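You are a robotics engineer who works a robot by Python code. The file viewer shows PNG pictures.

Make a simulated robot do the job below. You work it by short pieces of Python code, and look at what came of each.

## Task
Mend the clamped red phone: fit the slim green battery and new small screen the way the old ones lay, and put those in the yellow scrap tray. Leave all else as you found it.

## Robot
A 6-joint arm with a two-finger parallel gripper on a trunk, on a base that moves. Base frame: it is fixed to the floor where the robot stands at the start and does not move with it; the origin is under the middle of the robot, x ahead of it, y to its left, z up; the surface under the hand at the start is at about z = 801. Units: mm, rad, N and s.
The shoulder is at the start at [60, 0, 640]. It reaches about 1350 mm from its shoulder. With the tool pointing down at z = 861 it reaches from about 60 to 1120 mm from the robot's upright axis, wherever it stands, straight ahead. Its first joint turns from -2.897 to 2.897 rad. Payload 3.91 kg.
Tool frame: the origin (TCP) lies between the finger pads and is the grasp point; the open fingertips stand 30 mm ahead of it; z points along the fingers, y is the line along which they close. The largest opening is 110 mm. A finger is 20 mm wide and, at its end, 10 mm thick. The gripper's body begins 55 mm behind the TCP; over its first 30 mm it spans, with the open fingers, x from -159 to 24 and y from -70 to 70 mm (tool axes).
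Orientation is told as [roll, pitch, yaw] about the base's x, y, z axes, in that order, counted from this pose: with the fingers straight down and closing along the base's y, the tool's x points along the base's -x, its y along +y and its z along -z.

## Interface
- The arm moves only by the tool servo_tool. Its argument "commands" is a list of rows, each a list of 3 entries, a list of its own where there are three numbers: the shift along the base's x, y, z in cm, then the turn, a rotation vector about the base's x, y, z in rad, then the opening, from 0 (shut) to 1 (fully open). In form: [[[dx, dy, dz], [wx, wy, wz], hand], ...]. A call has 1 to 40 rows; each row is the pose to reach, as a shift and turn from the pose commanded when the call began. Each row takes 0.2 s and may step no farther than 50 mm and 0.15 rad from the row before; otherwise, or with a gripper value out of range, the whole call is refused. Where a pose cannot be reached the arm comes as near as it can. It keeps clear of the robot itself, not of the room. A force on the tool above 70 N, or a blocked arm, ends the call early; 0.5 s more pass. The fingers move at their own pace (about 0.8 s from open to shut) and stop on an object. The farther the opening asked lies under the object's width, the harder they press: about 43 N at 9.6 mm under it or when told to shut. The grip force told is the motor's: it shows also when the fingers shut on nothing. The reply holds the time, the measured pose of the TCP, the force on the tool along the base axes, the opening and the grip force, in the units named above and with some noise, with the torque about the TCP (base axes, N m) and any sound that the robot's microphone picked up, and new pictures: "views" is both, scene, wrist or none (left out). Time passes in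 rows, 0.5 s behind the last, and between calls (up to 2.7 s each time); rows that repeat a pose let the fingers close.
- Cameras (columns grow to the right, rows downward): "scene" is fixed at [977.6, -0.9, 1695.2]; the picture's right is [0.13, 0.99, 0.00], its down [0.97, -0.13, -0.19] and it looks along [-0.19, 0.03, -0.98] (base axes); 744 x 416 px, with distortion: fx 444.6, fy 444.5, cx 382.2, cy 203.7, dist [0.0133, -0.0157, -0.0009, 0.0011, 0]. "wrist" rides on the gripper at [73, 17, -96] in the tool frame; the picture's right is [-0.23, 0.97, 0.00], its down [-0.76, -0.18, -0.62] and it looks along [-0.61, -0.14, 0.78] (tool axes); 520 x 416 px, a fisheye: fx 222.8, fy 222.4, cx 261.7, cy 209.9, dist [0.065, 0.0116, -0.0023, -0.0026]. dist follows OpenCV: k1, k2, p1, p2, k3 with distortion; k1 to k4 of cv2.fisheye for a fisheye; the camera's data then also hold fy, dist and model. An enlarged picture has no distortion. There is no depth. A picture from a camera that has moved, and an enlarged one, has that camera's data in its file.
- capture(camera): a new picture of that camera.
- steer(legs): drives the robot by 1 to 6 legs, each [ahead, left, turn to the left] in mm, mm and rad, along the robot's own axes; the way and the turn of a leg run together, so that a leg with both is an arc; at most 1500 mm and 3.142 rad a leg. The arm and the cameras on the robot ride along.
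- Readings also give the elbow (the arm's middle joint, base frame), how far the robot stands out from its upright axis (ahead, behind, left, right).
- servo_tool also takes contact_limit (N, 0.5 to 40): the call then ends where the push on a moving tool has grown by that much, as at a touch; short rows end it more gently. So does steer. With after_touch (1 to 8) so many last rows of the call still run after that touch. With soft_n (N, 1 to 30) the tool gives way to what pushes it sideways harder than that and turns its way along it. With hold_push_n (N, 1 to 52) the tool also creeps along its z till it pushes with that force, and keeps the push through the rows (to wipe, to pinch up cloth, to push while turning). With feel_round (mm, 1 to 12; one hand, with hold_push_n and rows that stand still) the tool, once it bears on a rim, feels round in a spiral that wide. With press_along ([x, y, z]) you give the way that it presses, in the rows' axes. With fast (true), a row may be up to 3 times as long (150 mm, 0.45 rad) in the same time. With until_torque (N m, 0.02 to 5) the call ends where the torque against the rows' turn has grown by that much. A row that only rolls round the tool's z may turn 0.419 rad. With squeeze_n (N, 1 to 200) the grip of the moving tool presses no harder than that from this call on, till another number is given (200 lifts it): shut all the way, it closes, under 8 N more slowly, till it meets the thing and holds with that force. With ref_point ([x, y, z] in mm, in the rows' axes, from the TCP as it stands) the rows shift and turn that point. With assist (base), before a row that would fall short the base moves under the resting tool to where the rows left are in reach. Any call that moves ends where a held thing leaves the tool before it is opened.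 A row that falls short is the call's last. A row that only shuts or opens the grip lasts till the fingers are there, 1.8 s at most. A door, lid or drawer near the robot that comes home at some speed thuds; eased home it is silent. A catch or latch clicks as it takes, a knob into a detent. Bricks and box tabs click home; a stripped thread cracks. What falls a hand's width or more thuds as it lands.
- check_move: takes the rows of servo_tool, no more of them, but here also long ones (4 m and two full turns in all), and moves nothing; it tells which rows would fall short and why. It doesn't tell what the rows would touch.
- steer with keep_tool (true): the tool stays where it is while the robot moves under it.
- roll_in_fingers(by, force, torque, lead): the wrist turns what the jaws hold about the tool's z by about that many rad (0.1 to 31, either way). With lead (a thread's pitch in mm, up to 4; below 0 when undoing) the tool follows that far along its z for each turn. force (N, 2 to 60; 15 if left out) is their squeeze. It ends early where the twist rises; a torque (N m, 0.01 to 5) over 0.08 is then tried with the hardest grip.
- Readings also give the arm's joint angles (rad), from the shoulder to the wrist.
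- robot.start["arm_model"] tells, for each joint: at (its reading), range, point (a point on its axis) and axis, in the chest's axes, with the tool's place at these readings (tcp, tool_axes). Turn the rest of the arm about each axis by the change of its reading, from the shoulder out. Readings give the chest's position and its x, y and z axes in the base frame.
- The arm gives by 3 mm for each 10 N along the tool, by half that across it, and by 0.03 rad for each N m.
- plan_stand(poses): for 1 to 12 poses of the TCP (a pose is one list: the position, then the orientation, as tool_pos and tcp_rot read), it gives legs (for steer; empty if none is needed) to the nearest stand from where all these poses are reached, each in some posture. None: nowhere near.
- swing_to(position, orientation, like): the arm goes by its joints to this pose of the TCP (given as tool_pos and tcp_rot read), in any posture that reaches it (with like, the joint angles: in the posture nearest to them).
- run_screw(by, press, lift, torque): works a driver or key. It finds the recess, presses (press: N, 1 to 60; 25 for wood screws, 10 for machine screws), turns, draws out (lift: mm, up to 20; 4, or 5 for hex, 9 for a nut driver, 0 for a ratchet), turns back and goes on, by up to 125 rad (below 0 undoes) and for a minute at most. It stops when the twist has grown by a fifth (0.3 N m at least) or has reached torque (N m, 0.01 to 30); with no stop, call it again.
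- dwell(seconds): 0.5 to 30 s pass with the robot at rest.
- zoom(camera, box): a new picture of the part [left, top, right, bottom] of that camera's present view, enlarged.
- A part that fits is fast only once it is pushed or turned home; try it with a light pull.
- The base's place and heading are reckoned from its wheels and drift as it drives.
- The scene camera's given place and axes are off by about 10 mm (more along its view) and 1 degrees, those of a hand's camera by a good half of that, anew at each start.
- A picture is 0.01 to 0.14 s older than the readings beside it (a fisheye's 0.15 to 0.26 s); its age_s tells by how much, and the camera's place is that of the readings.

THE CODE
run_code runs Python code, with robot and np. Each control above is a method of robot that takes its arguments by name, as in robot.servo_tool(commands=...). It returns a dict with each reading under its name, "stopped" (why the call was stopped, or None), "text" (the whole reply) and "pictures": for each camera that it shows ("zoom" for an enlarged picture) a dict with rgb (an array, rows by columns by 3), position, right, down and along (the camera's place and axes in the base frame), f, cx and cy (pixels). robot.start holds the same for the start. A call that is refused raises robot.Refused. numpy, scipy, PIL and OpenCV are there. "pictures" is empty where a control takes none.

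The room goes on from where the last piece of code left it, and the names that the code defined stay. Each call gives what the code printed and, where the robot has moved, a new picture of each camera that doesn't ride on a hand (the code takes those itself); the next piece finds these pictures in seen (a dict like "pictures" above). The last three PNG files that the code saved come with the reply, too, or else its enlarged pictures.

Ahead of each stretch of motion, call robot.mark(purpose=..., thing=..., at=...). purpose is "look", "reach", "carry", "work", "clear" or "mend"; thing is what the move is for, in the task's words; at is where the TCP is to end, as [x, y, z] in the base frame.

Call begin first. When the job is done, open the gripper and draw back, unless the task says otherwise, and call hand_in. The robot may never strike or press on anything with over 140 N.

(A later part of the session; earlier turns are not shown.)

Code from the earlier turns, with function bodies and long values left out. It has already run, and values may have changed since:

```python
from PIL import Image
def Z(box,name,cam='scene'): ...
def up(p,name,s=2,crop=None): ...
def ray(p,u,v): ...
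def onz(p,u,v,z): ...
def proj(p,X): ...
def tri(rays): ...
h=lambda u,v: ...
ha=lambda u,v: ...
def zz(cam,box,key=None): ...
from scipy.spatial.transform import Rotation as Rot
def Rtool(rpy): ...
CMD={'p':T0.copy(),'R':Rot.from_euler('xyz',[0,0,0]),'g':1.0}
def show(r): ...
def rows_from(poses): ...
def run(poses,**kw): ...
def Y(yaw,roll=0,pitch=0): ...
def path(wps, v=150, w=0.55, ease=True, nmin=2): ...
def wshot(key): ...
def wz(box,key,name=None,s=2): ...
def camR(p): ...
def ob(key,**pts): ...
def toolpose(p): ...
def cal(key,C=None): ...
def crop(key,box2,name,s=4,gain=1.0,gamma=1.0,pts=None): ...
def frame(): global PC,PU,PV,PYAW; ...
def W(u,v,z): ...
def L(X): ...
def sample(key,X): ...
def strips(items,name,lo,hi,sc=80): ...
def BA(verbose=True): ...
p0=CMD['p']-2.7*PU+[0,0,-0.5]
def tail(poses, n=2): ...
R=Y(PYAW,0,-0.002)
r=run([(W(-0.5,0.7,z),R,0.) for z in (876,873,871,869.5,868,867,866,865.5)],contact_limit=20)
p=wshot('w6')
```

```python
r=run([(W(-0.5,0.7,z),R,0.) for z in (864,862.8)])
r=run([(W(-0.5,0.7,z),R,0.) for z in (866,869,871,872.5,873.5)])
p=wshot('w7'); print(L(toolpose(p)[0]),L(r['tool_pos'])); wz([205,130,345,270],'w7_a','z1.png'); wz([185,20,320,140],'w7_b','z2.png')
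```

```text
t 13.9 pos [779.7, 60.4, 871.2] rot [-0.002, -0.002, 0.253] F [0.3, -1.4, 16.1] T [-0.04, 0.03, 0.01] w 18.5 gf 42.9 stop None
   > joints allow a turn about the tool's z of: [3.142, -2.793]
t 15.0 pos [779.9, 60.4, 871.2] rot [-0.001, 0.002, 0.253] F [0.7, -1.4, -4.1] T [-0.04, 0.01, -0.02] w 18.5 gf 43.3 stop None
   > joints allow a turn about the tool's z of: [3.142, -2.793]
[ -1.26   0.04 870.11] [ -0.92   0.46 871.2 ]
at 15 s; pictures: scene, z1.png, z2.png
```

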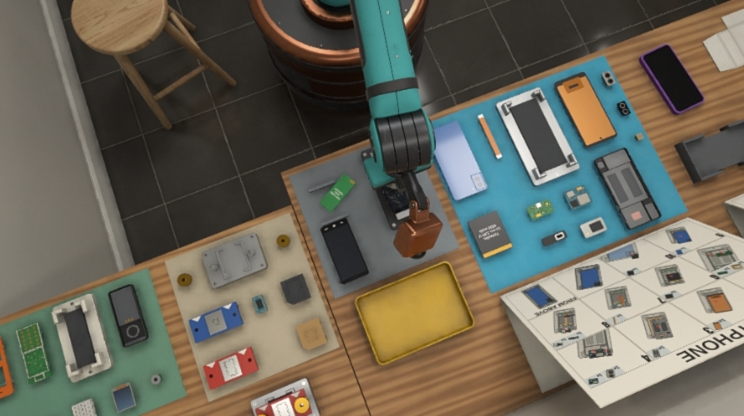

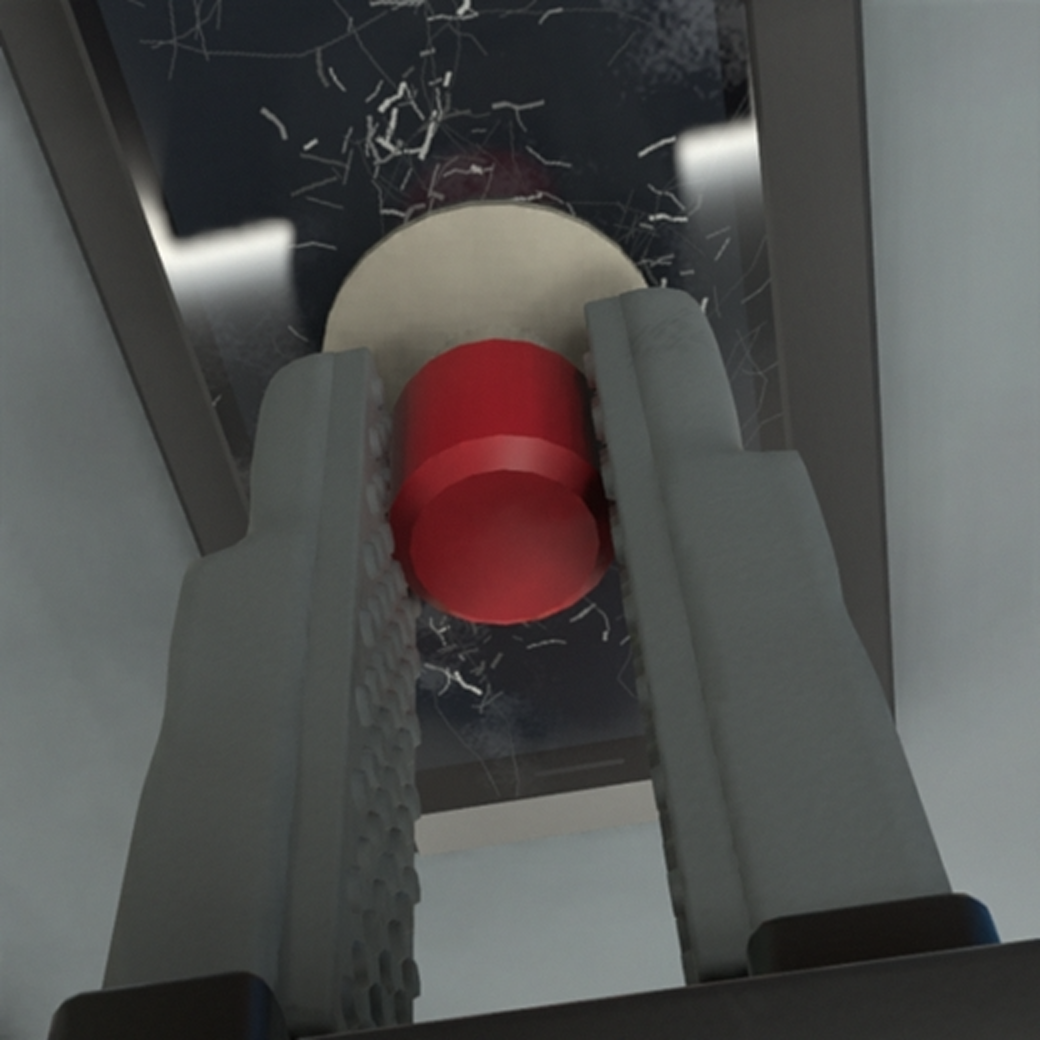

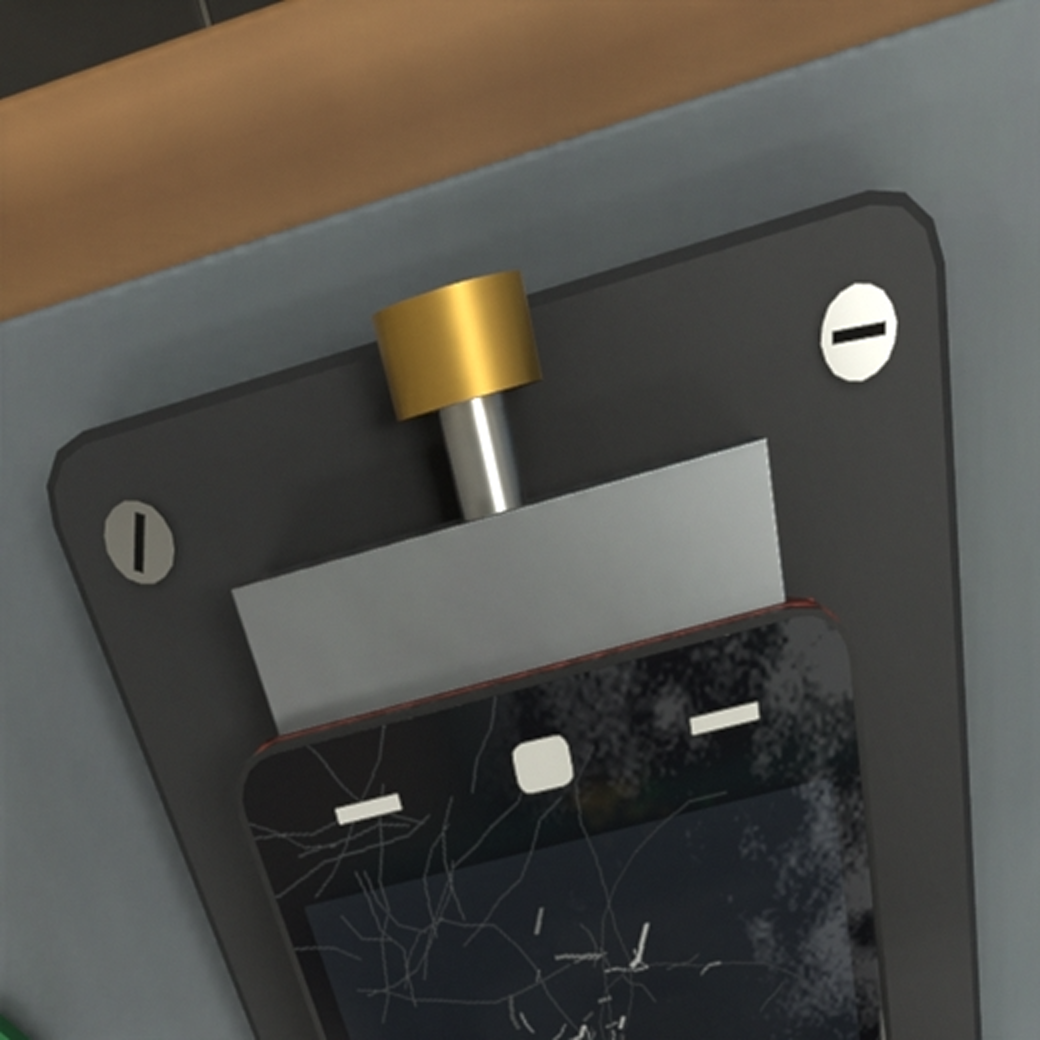

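```python
r=run([(W(-0.5,0.7,z),R,0.) for z in (875,876.5,878,879.5,881,882.5,884)])
p=wshot('w8'); print(L(toolpose(p)[0]),L(r['tool_pos'])); wz([205,130,345,270],'w8_a','z1.png'); wz([185,20,320,140],'w8_b','z2.png')
```

```text
t 16.8 pos [778.3, 60.3, 885.1] rot [0.001, 0.001, 0.253] F [0.1, 0.2, -0.3] T [0.01, 0.01, 0.0] w 18.5 gf 42.9 stop None
   > joints allow a turn about the tool's z of: [3.142, -2.793]
   > heard: pop
[ -1.42   0.42 884.93] [ -2.49   0.76 885.1 ]
at 17 s; pictures: scene, z1.png, z2.png
```

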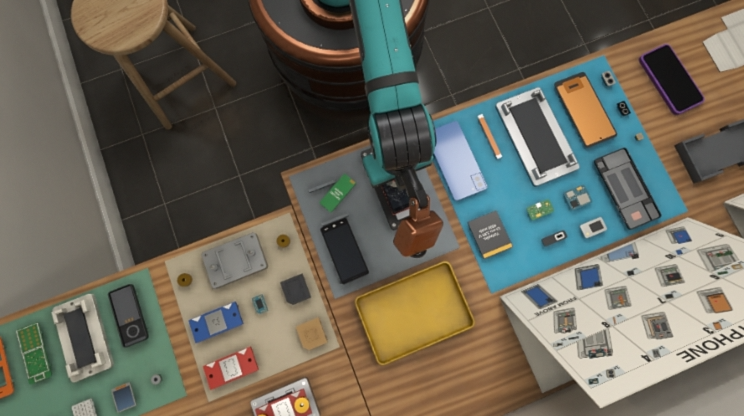

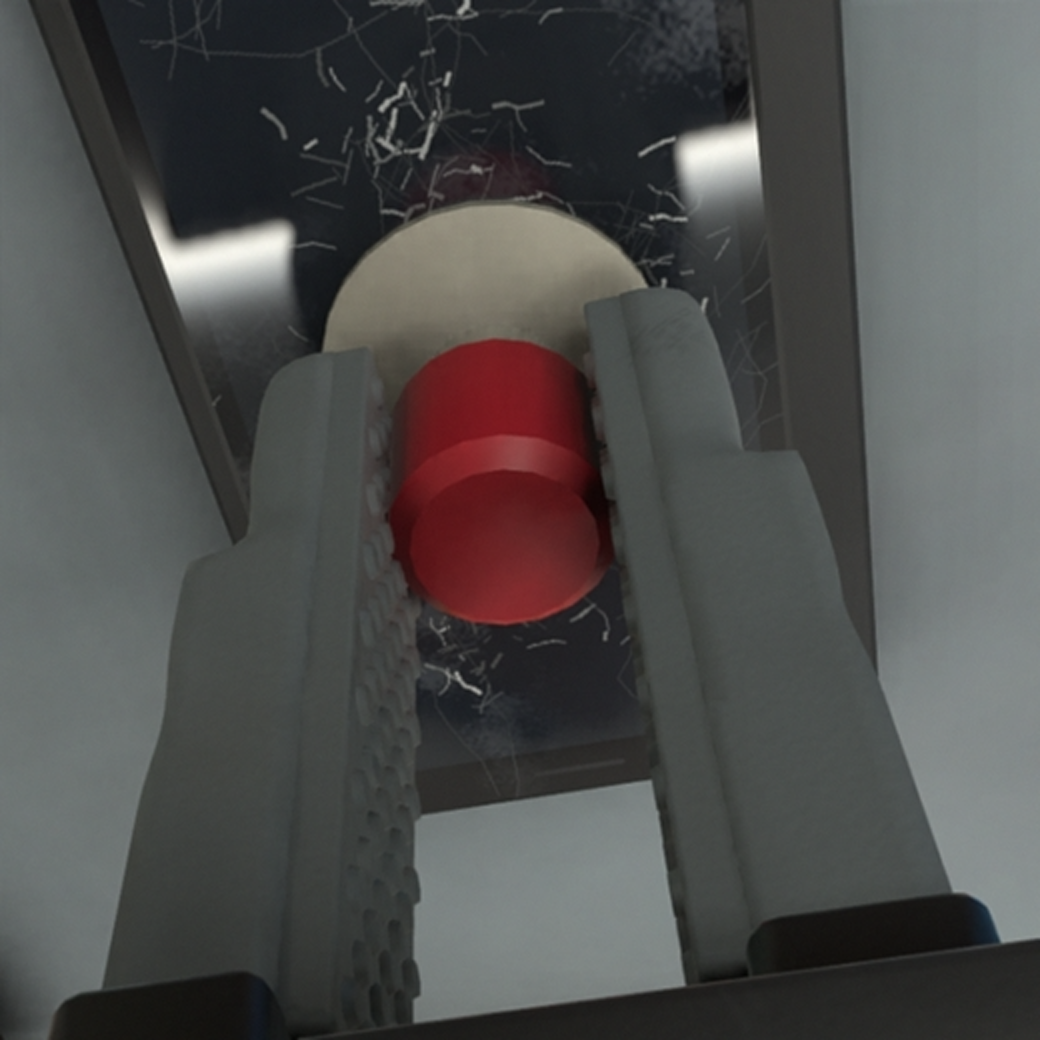

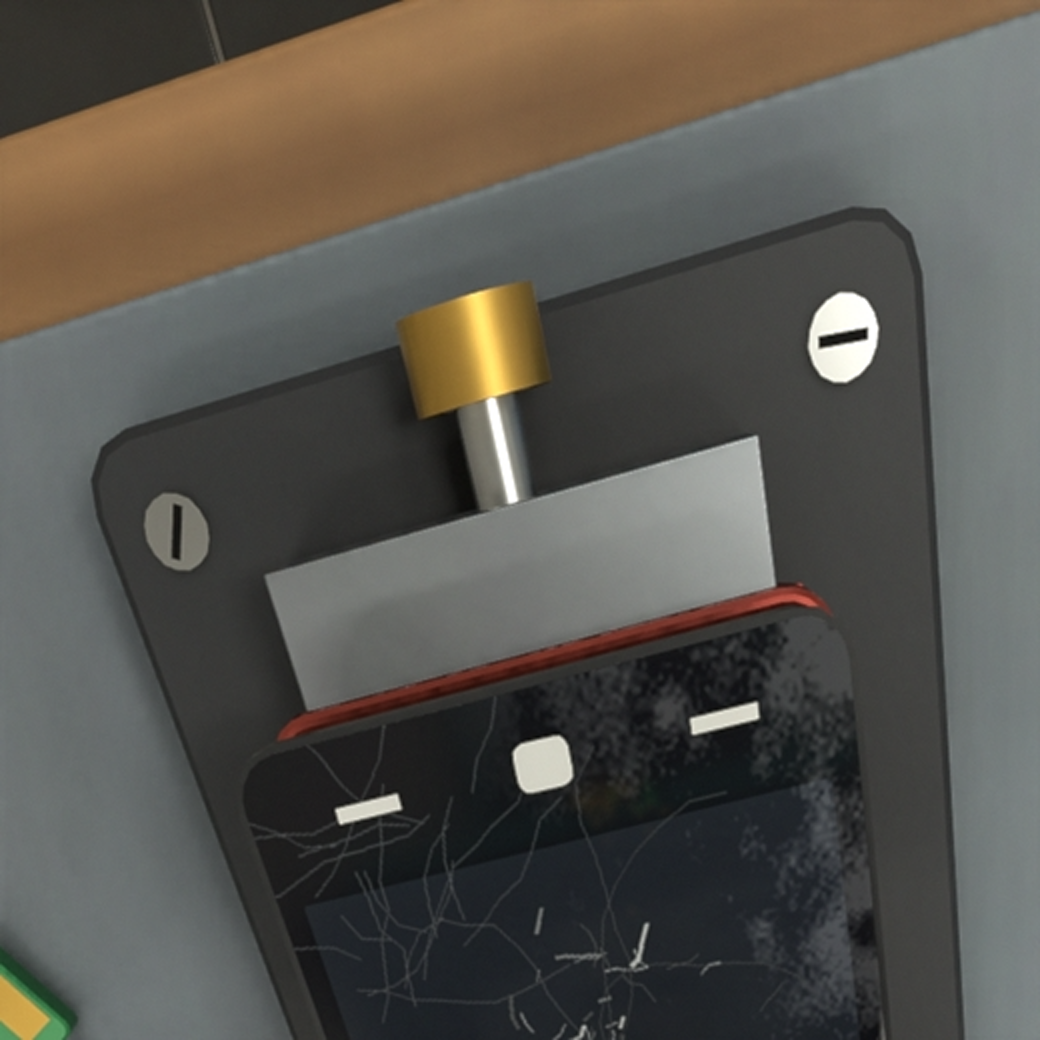

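```python
robot.mark(purpose='carry',thing='old screen',at=list(W(270.,-78.,848.)))
YT=PYAW-np.pi/2
ps=tail(path([(W(15.,-4.,900.),Y(PYAW-0.05),None),(W(255.,-74.,893.),Y(YT+0.04),None),(W(270.,-78.,872.),Y(YT),None),(W(270.,-78.,856.),Y(YT),None)],v=150,w=0.7))
print(len(ps),robot.check_move(commands=rows_from(ps))['text'])
r=run(ps)
p=wshot('w9'); print(L(toolpose(p)[0]),L(r['tool_pos'])); up(p,'z1.png',2)
p=zz('scene',[345,135,445,235],'s9_phone'); up(p,'z2.png',2)
```

```text
16 every row is in reach
t 20.5 pos [1060.5, 51.1, 857.4] rot [-0.002, 0.001, -1.316] F [-0.6, 1.0, -0.4] T [-0.01, 0.02, -0.01] w 18.5 gf 42.6 stop None
   > joints allow a turn about the tool's z of: [1.571, -4.363]
[268.86 -77.64 857.67] [268.53 -78.42 857.4 ]
at 20 s; pictures: scene, z1.png, z2.png
```

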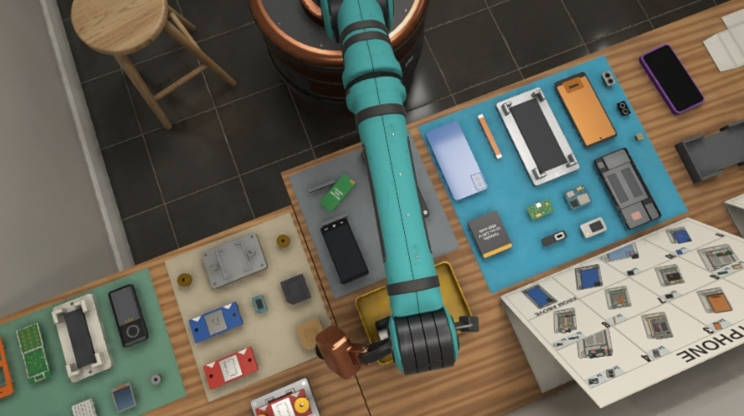

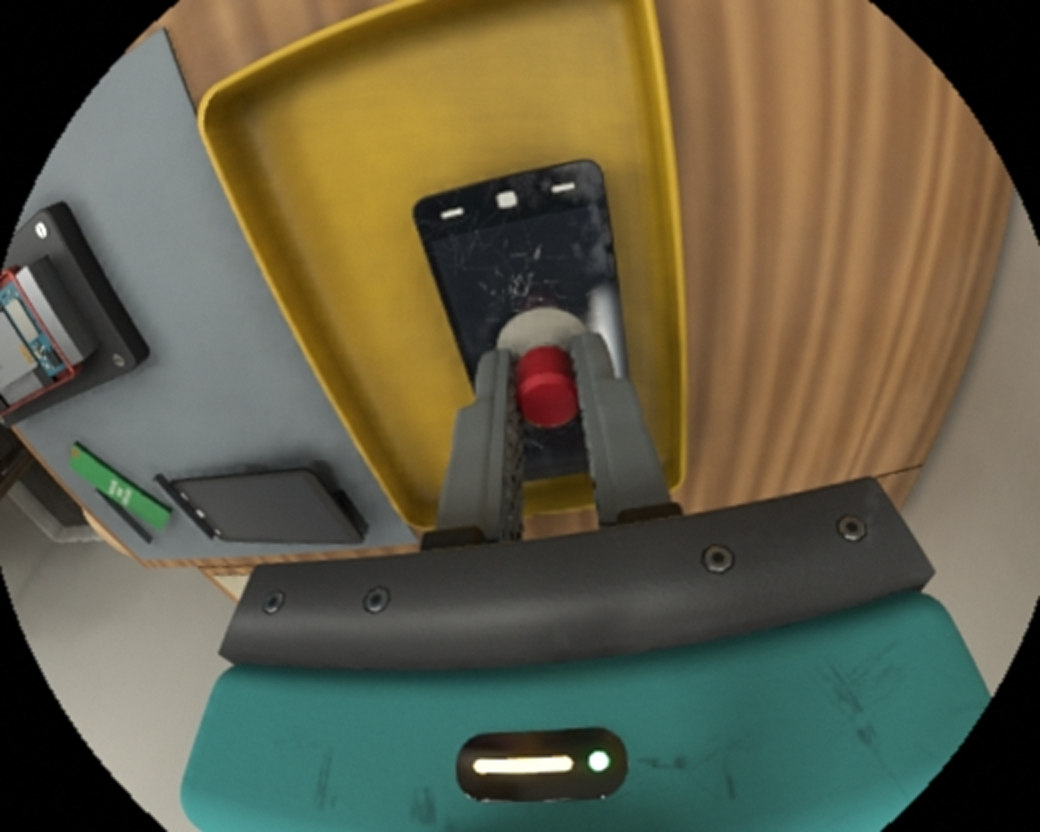

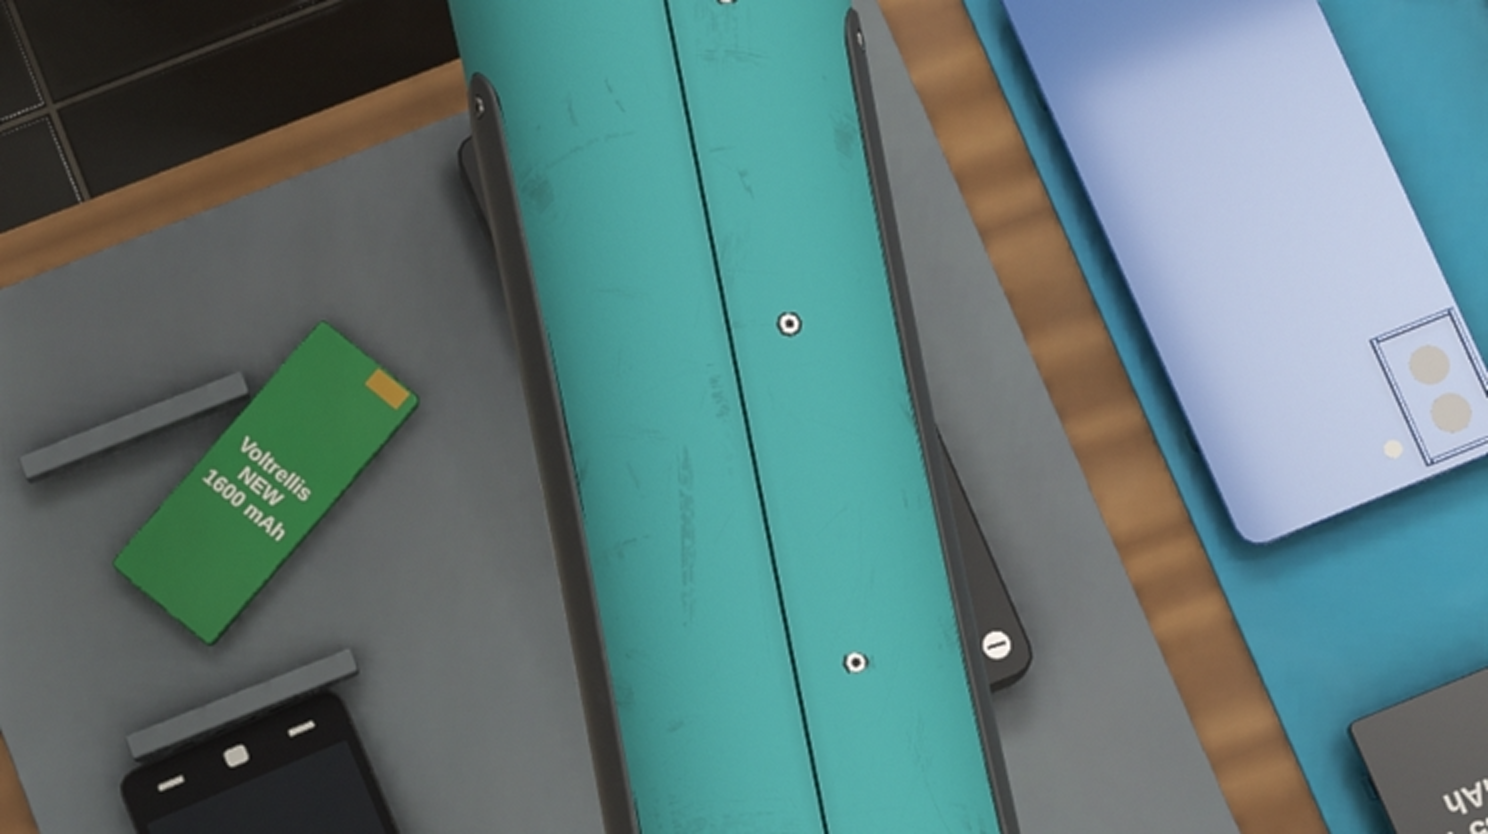

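```python
def virt(key,target,f,name,size=(1000,800),upv=(0,0,1),gain=1.0,gamma=1.0):
    c=cal(key); a=np.array(target,float)-c['position']; a/=np.linalg.norm(a)
    rr=np.cross(a,upv); rr/=np.linalg.norm(rr); dd=np.cross(a,rr)
    uu,vv=np.meshgrid(np.arange(size[0])-size[0]/2,np.arange(size[1])-size[1]/2)
    X=c['position']+100*(a+uu[...,None]*rr/f+vv[...,None]*dd/f)
    im=np.clip(sample(key,X),0,255); im=np.clip(255*(im/255*gain)**gamma,0,255).astype(np.uint8); Image.fromarray(im).save(name)
wz([0,120,70,215],'w9_ph'); wz([120,215,195,285],'w9_ns'); wz([70,215,140,285],'w9_ns2')
virt('w9_ph',W(45.,0.,825.),2400,'z1.png'); virt('w9_ns',W(135.,-145.,810.),2600,'z2.png',gain=1.5,gamma=.7); virt('w9_ns2',W(50.,-145.,805.),2600,'z3.png',gain=1.5,gamma=.7)
```

```text
at 20 s; pictures: z1.png, z2.png, z3.png
```

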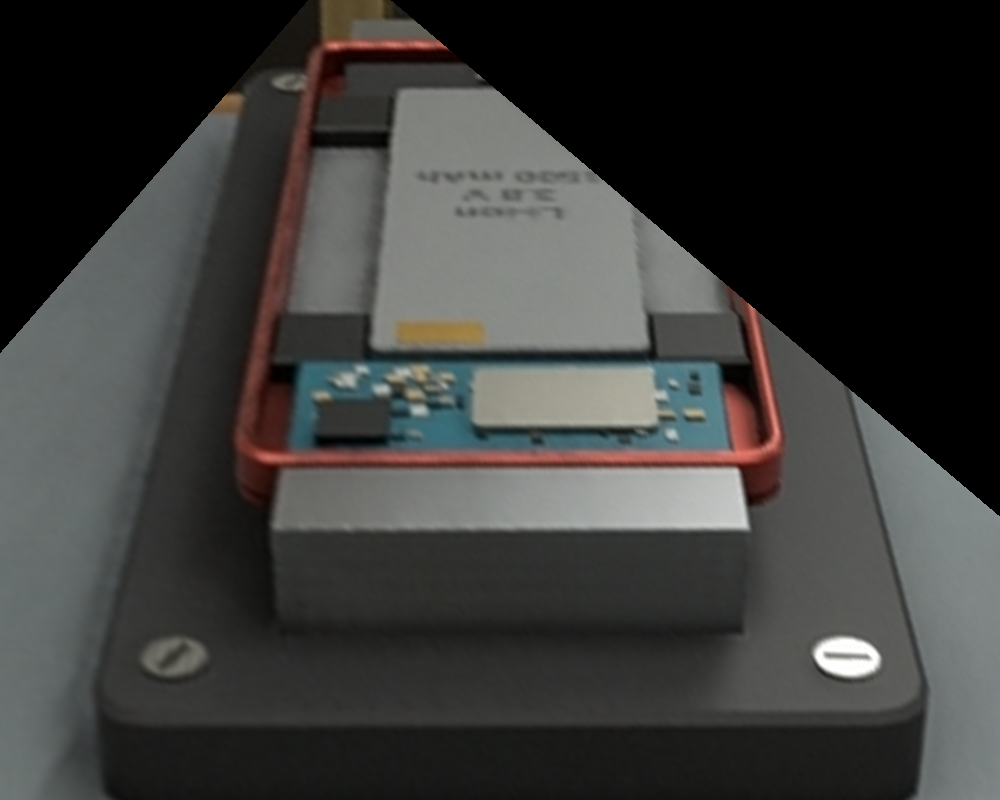

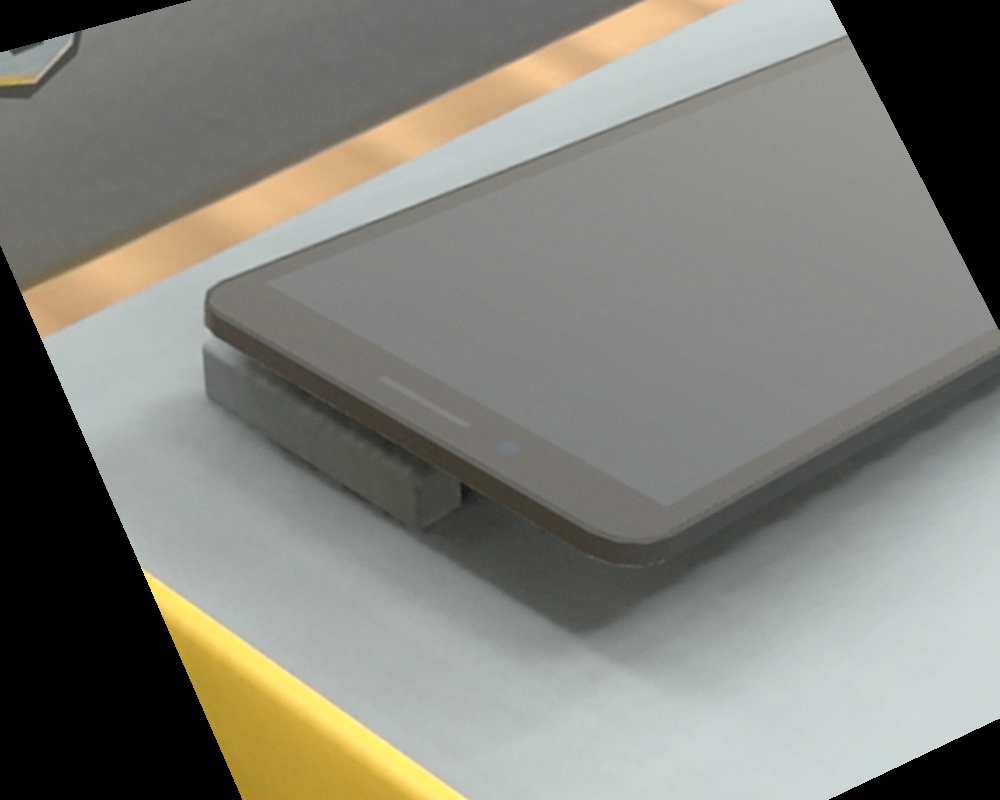

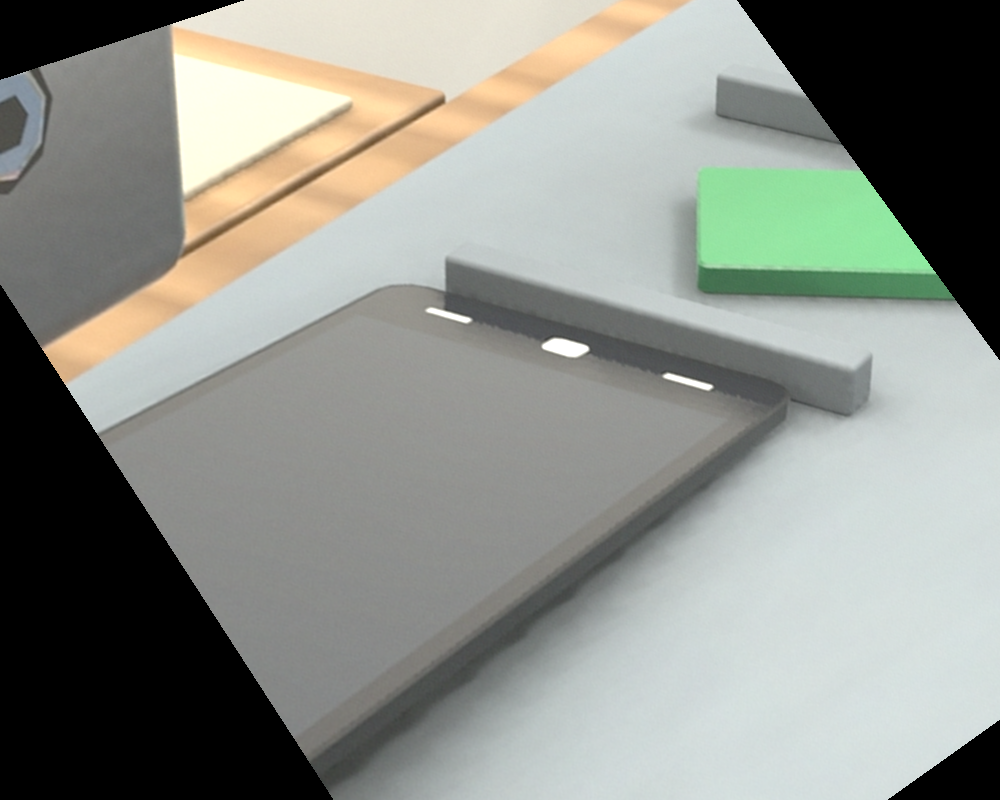

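```python
R=Y(YT)
r=run([(W(270.,-78.,z),R,0.) for z in (853,850,848,846.5,845,843.5,842,840.5)],contact_limit=3)
p=wshot('w10'); print(L(toolpose(p)[0]),L(r['tool_pos']),L(CMD['p'])); up(p,'z1.png',2)
```

```text
t 22.5 pos [1061.5, 50.3, 845.5] rot [-0.002, 0.001, -1.316] F [-0.3, -0.8, 1.0] T [-0.02, -0.01, -0.02] w 18.5 gf 43.3 stop stopped in row 8: the force on the tool changed by as much as was asked; the commanded pose now lies on the row's line, as far along as the tool got
   > joints allow a turn about the tool's z of: [1.571, -4.363]
   > stopped in row 8: the force on the tool changed by as much as was asked; the commanded pose now lies on the row's line, as far along as the tool got
[270.21 -77.92 847.48] [269.3  -79.45 845.5 ] [269.3  -79.45 845.5 ]
at 22 s; pictures: scene, z1.png
```

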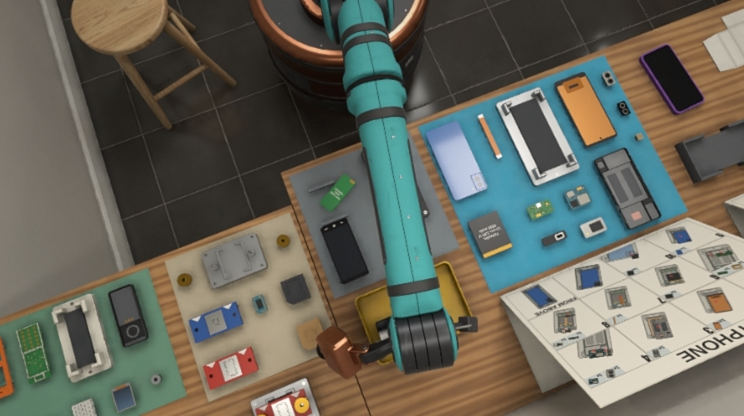

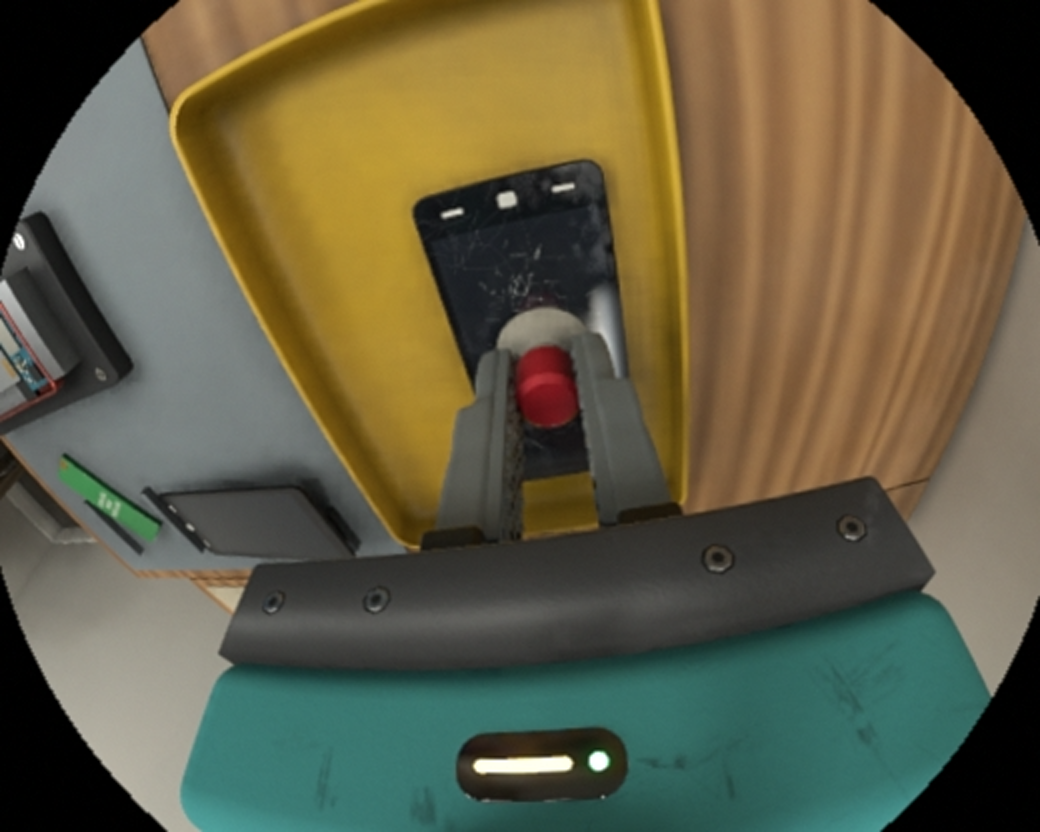

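```python
CMD['p']=W(270.,-78.,846.3); CMD['R']=Y(YT)
PIV=CMD['p']+[0,0,-41]; PB=CMD['p'].copy()
def tilt(a,dz=0):
    Q=Rot.from_rotvec(-a*PV); return (PIV+Q.apply(PB-PIV)+[0,0,dz],Q*Y(YT),0.)
robot.mark(purpose='work',thing='suction cup',at=list(tilt(0.2)[0]))
r=run([tilt(a) for a in (0.03,0.07,0.11,0.15,0.18,0.2)])
p=wshot('w11'); print(L(toolpose(p)[0]),L(r['tool_pos']),L(CMD['p'])); up(p,'z1.png',2)
```

```text
t 24.2 pos [1053.0, 50.5, 848.2] rot [0.196, 0.001, -1.319] F [-0.9, 1.0, 8.1] T [-0.02, 0.12, 0.03] w 18.5 gf 42.7 stop None
   > joints allow a turn about the tool's z of: [1.571, -4.363]
[262.13 -76.59 847.85] [261.11 -77.14 848.2 ] [261.85 -78.   845.48]
at 24 s; pictures: scene, z1.png
```

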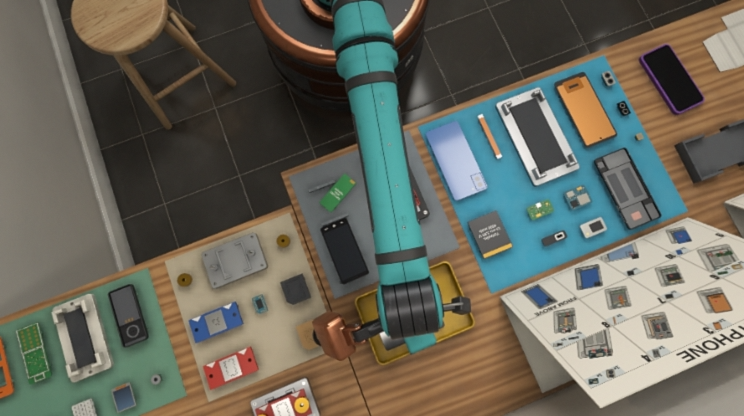

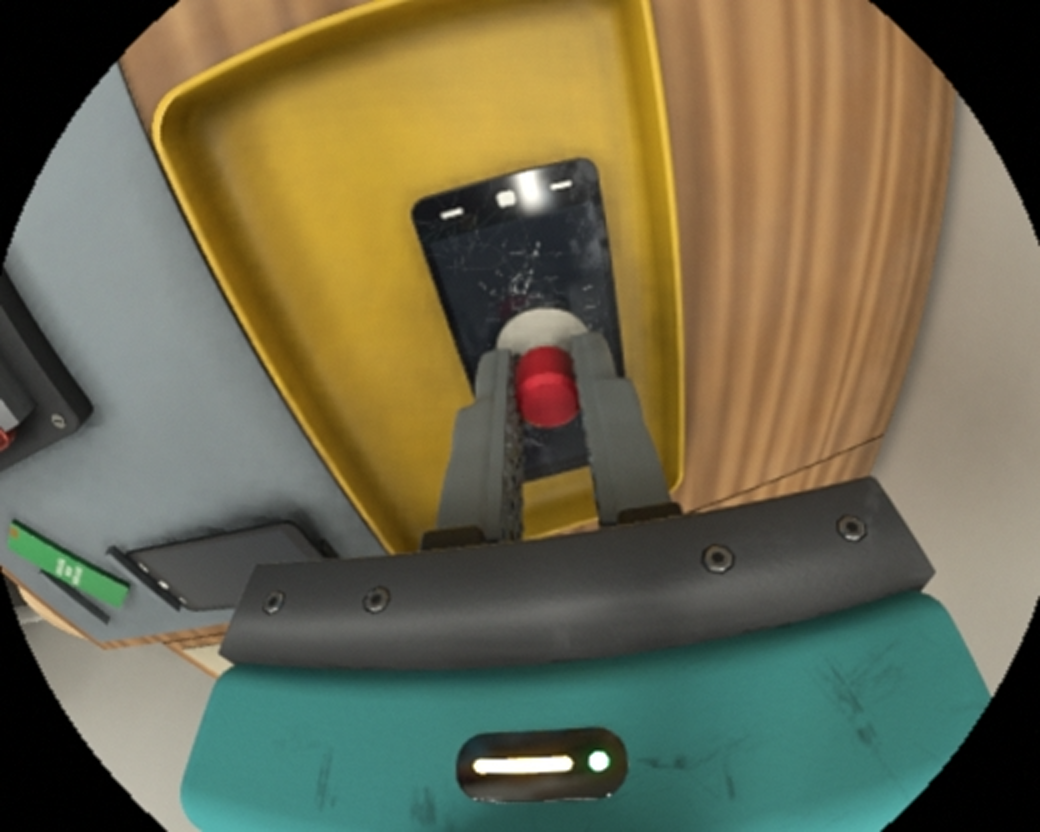

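```python
wz([205,130,345,270],'w11_a','z1.png'); wz([185,20,320,140],'w11_b','z2.png')
```

```text
at 24 s; pictures: z1.png, z2.png
```

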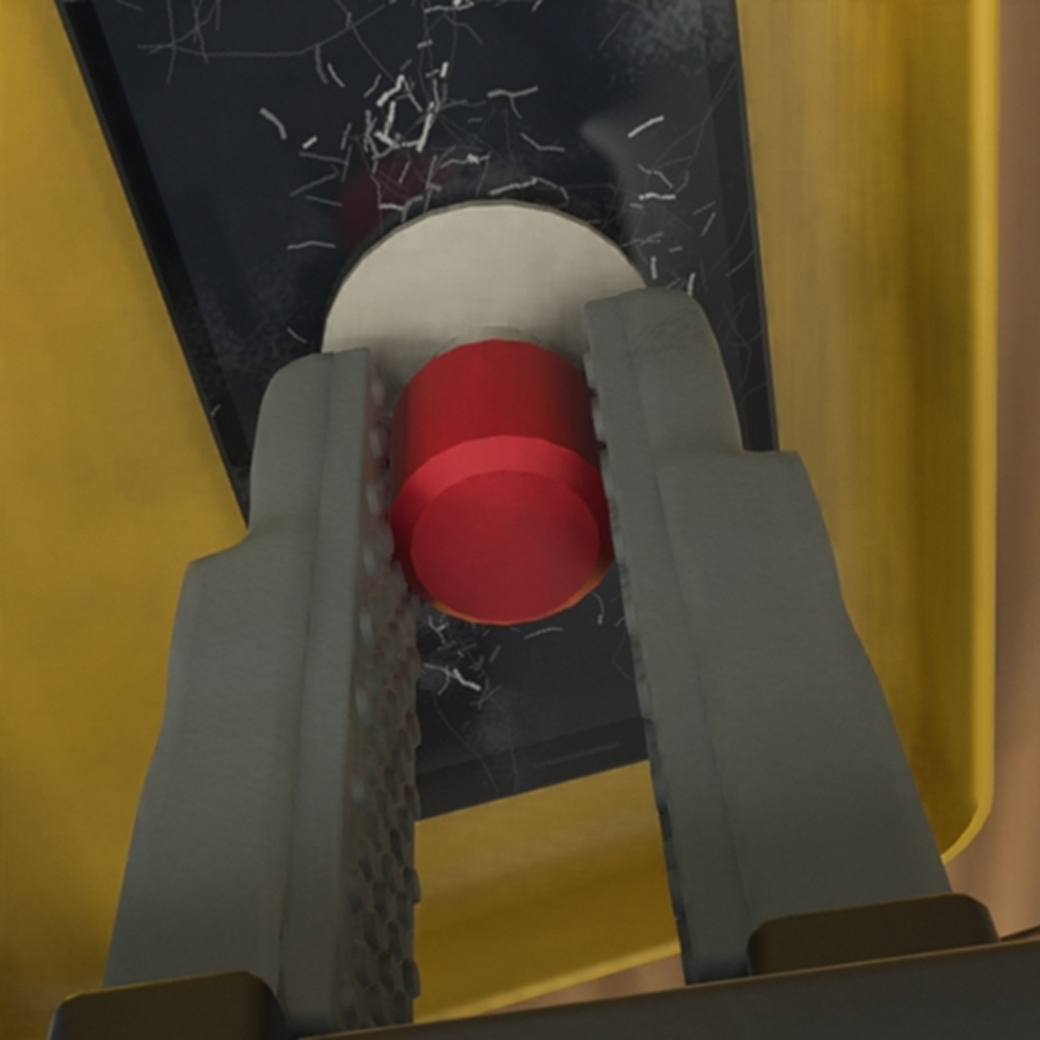

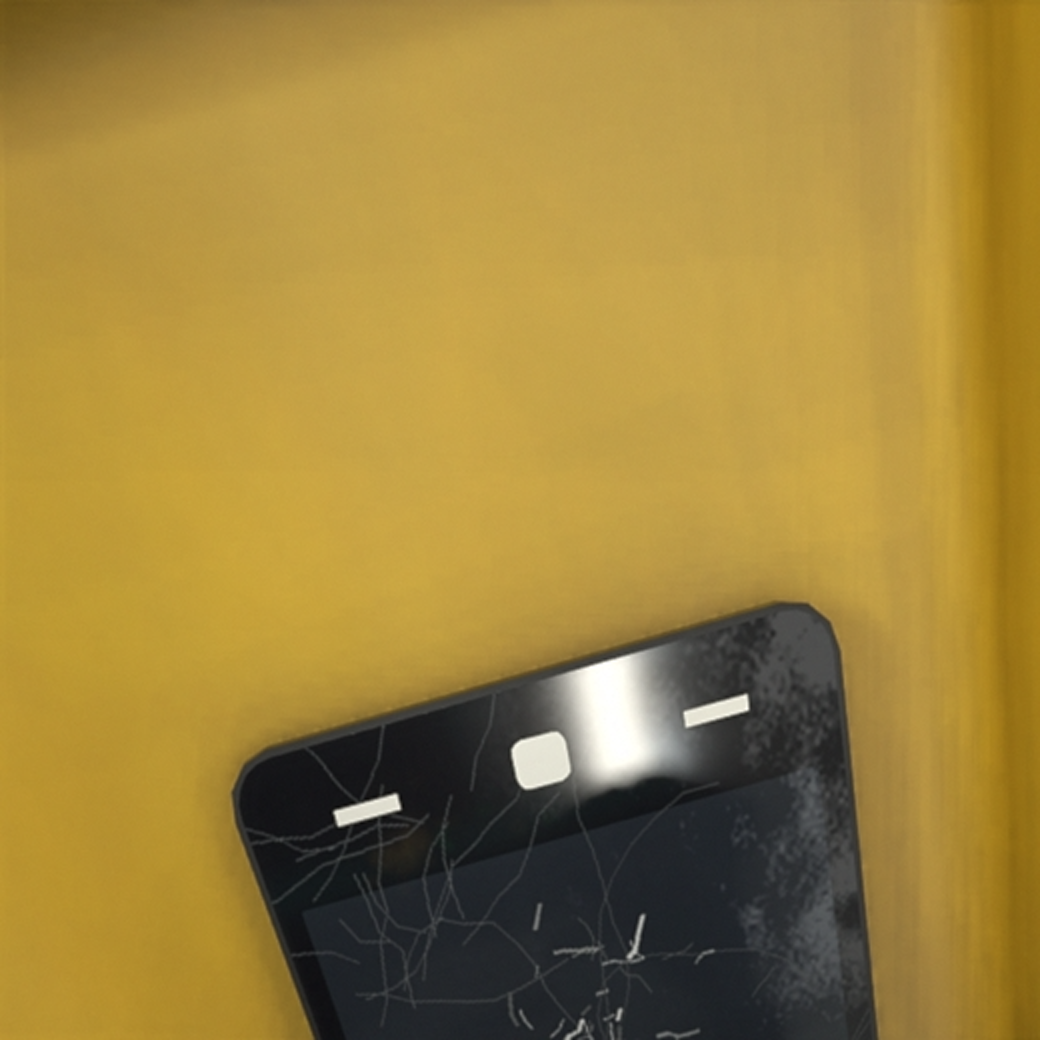

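```python
robot.mark(purpose='carry',thing='suction cup',at=[918.3,51.3,842])
r=run([tilt(0.2,dz) for dz in (2,6,12)])
p=wshot('w12'); print(L(toolpose(p)[0]),L(r['tool_pos']),L(CMD['p'])); up(p,'z1.png',2)
```

```text
t 25.3 pos [1052.8, 49.1, 857.6] rot [0.196, 0.001, -1.319] F [1.1, 0.8, -0.6] T [0.0, -0.03, 0.04] w 18.5 gf 43.0 stop None
   > joints allow a turn about the tool's z of: [1.571, -4.363]
[260.32 -79.89 856.32] [260.57 -78.44 857.6 ] [261.85 -78.   857.48]
at 25 s; pictures: scene, z1.png
```

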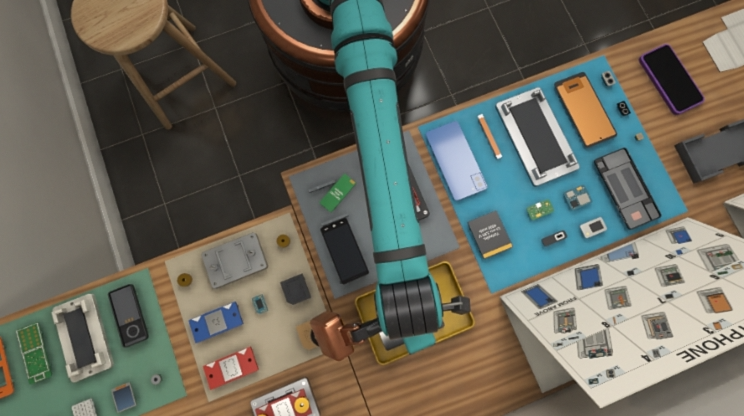

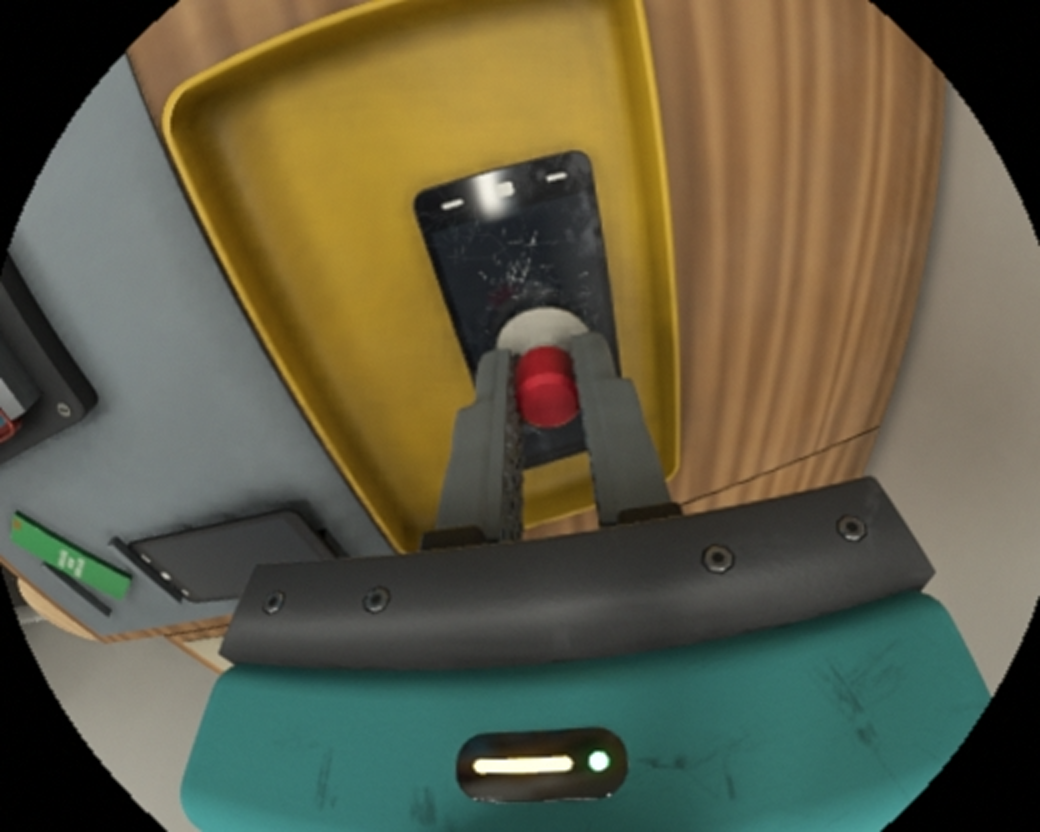

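```python
CUPP=np.array([918.3,51.3,841.8])
ps=tail(path([(W(245.,-74.,882.),Rot.from_rotvec(-0.15*PV)*Y(YT+0.1),None),(CUPP+12*PU+[0,0,38],Y(PYAW-0.15),None),(CUPP+[0,0,20],Y(PYAW),None),(CUPP+[0,0,4],Y(PYAW),None)],v=140,w=0.7))
r=run(ps)
r=run([(CUPP+[0,0,z],Y(PYAW),0.) for z in (2,0.5,-1,-2.2,-3.4,-4.6)],contact_limit=2)
p=wshot('w13'); print(toolpose(p)[0]); wz([205,130,345,270],'w13_a','z1.png'); wz([250,0,405,130],'w13_d','z2.png')
```

```text
t 28.9 pos [918.0, 50.7, 845.7] rot [0.0, -0.001, 0.248] F [0.4, 0.1, 0.1] T [0.03, 0.01, 0.01] w 18.5 gf 42.9 stop None
   > joints allow a turn about the tool's z of: [3.142, -2.793]
t 30.3 pos [917.9, 51.0, 841.8] rot [0.0, -0.001, 0.248] F [0.9, -1.2, 1.6] T [0.01, 0.01, -0.01] w 18.5 gf 43.1 stop stopped in row 5: the force on the tool changed by as much as was asked; the commanded pose now lies on the row's line, as far along as the tool got
   > joints allow a turn about the tool's z of: [3.142, -2.793]
   > stopped in row 5: the force on the tool changed by as much as was asked; the commanded pose now lies on the row's line, as far along as the tool got
[919.28  51.74 841.84]
at 30 s; pictures: scene, z1.png, z2.png
```

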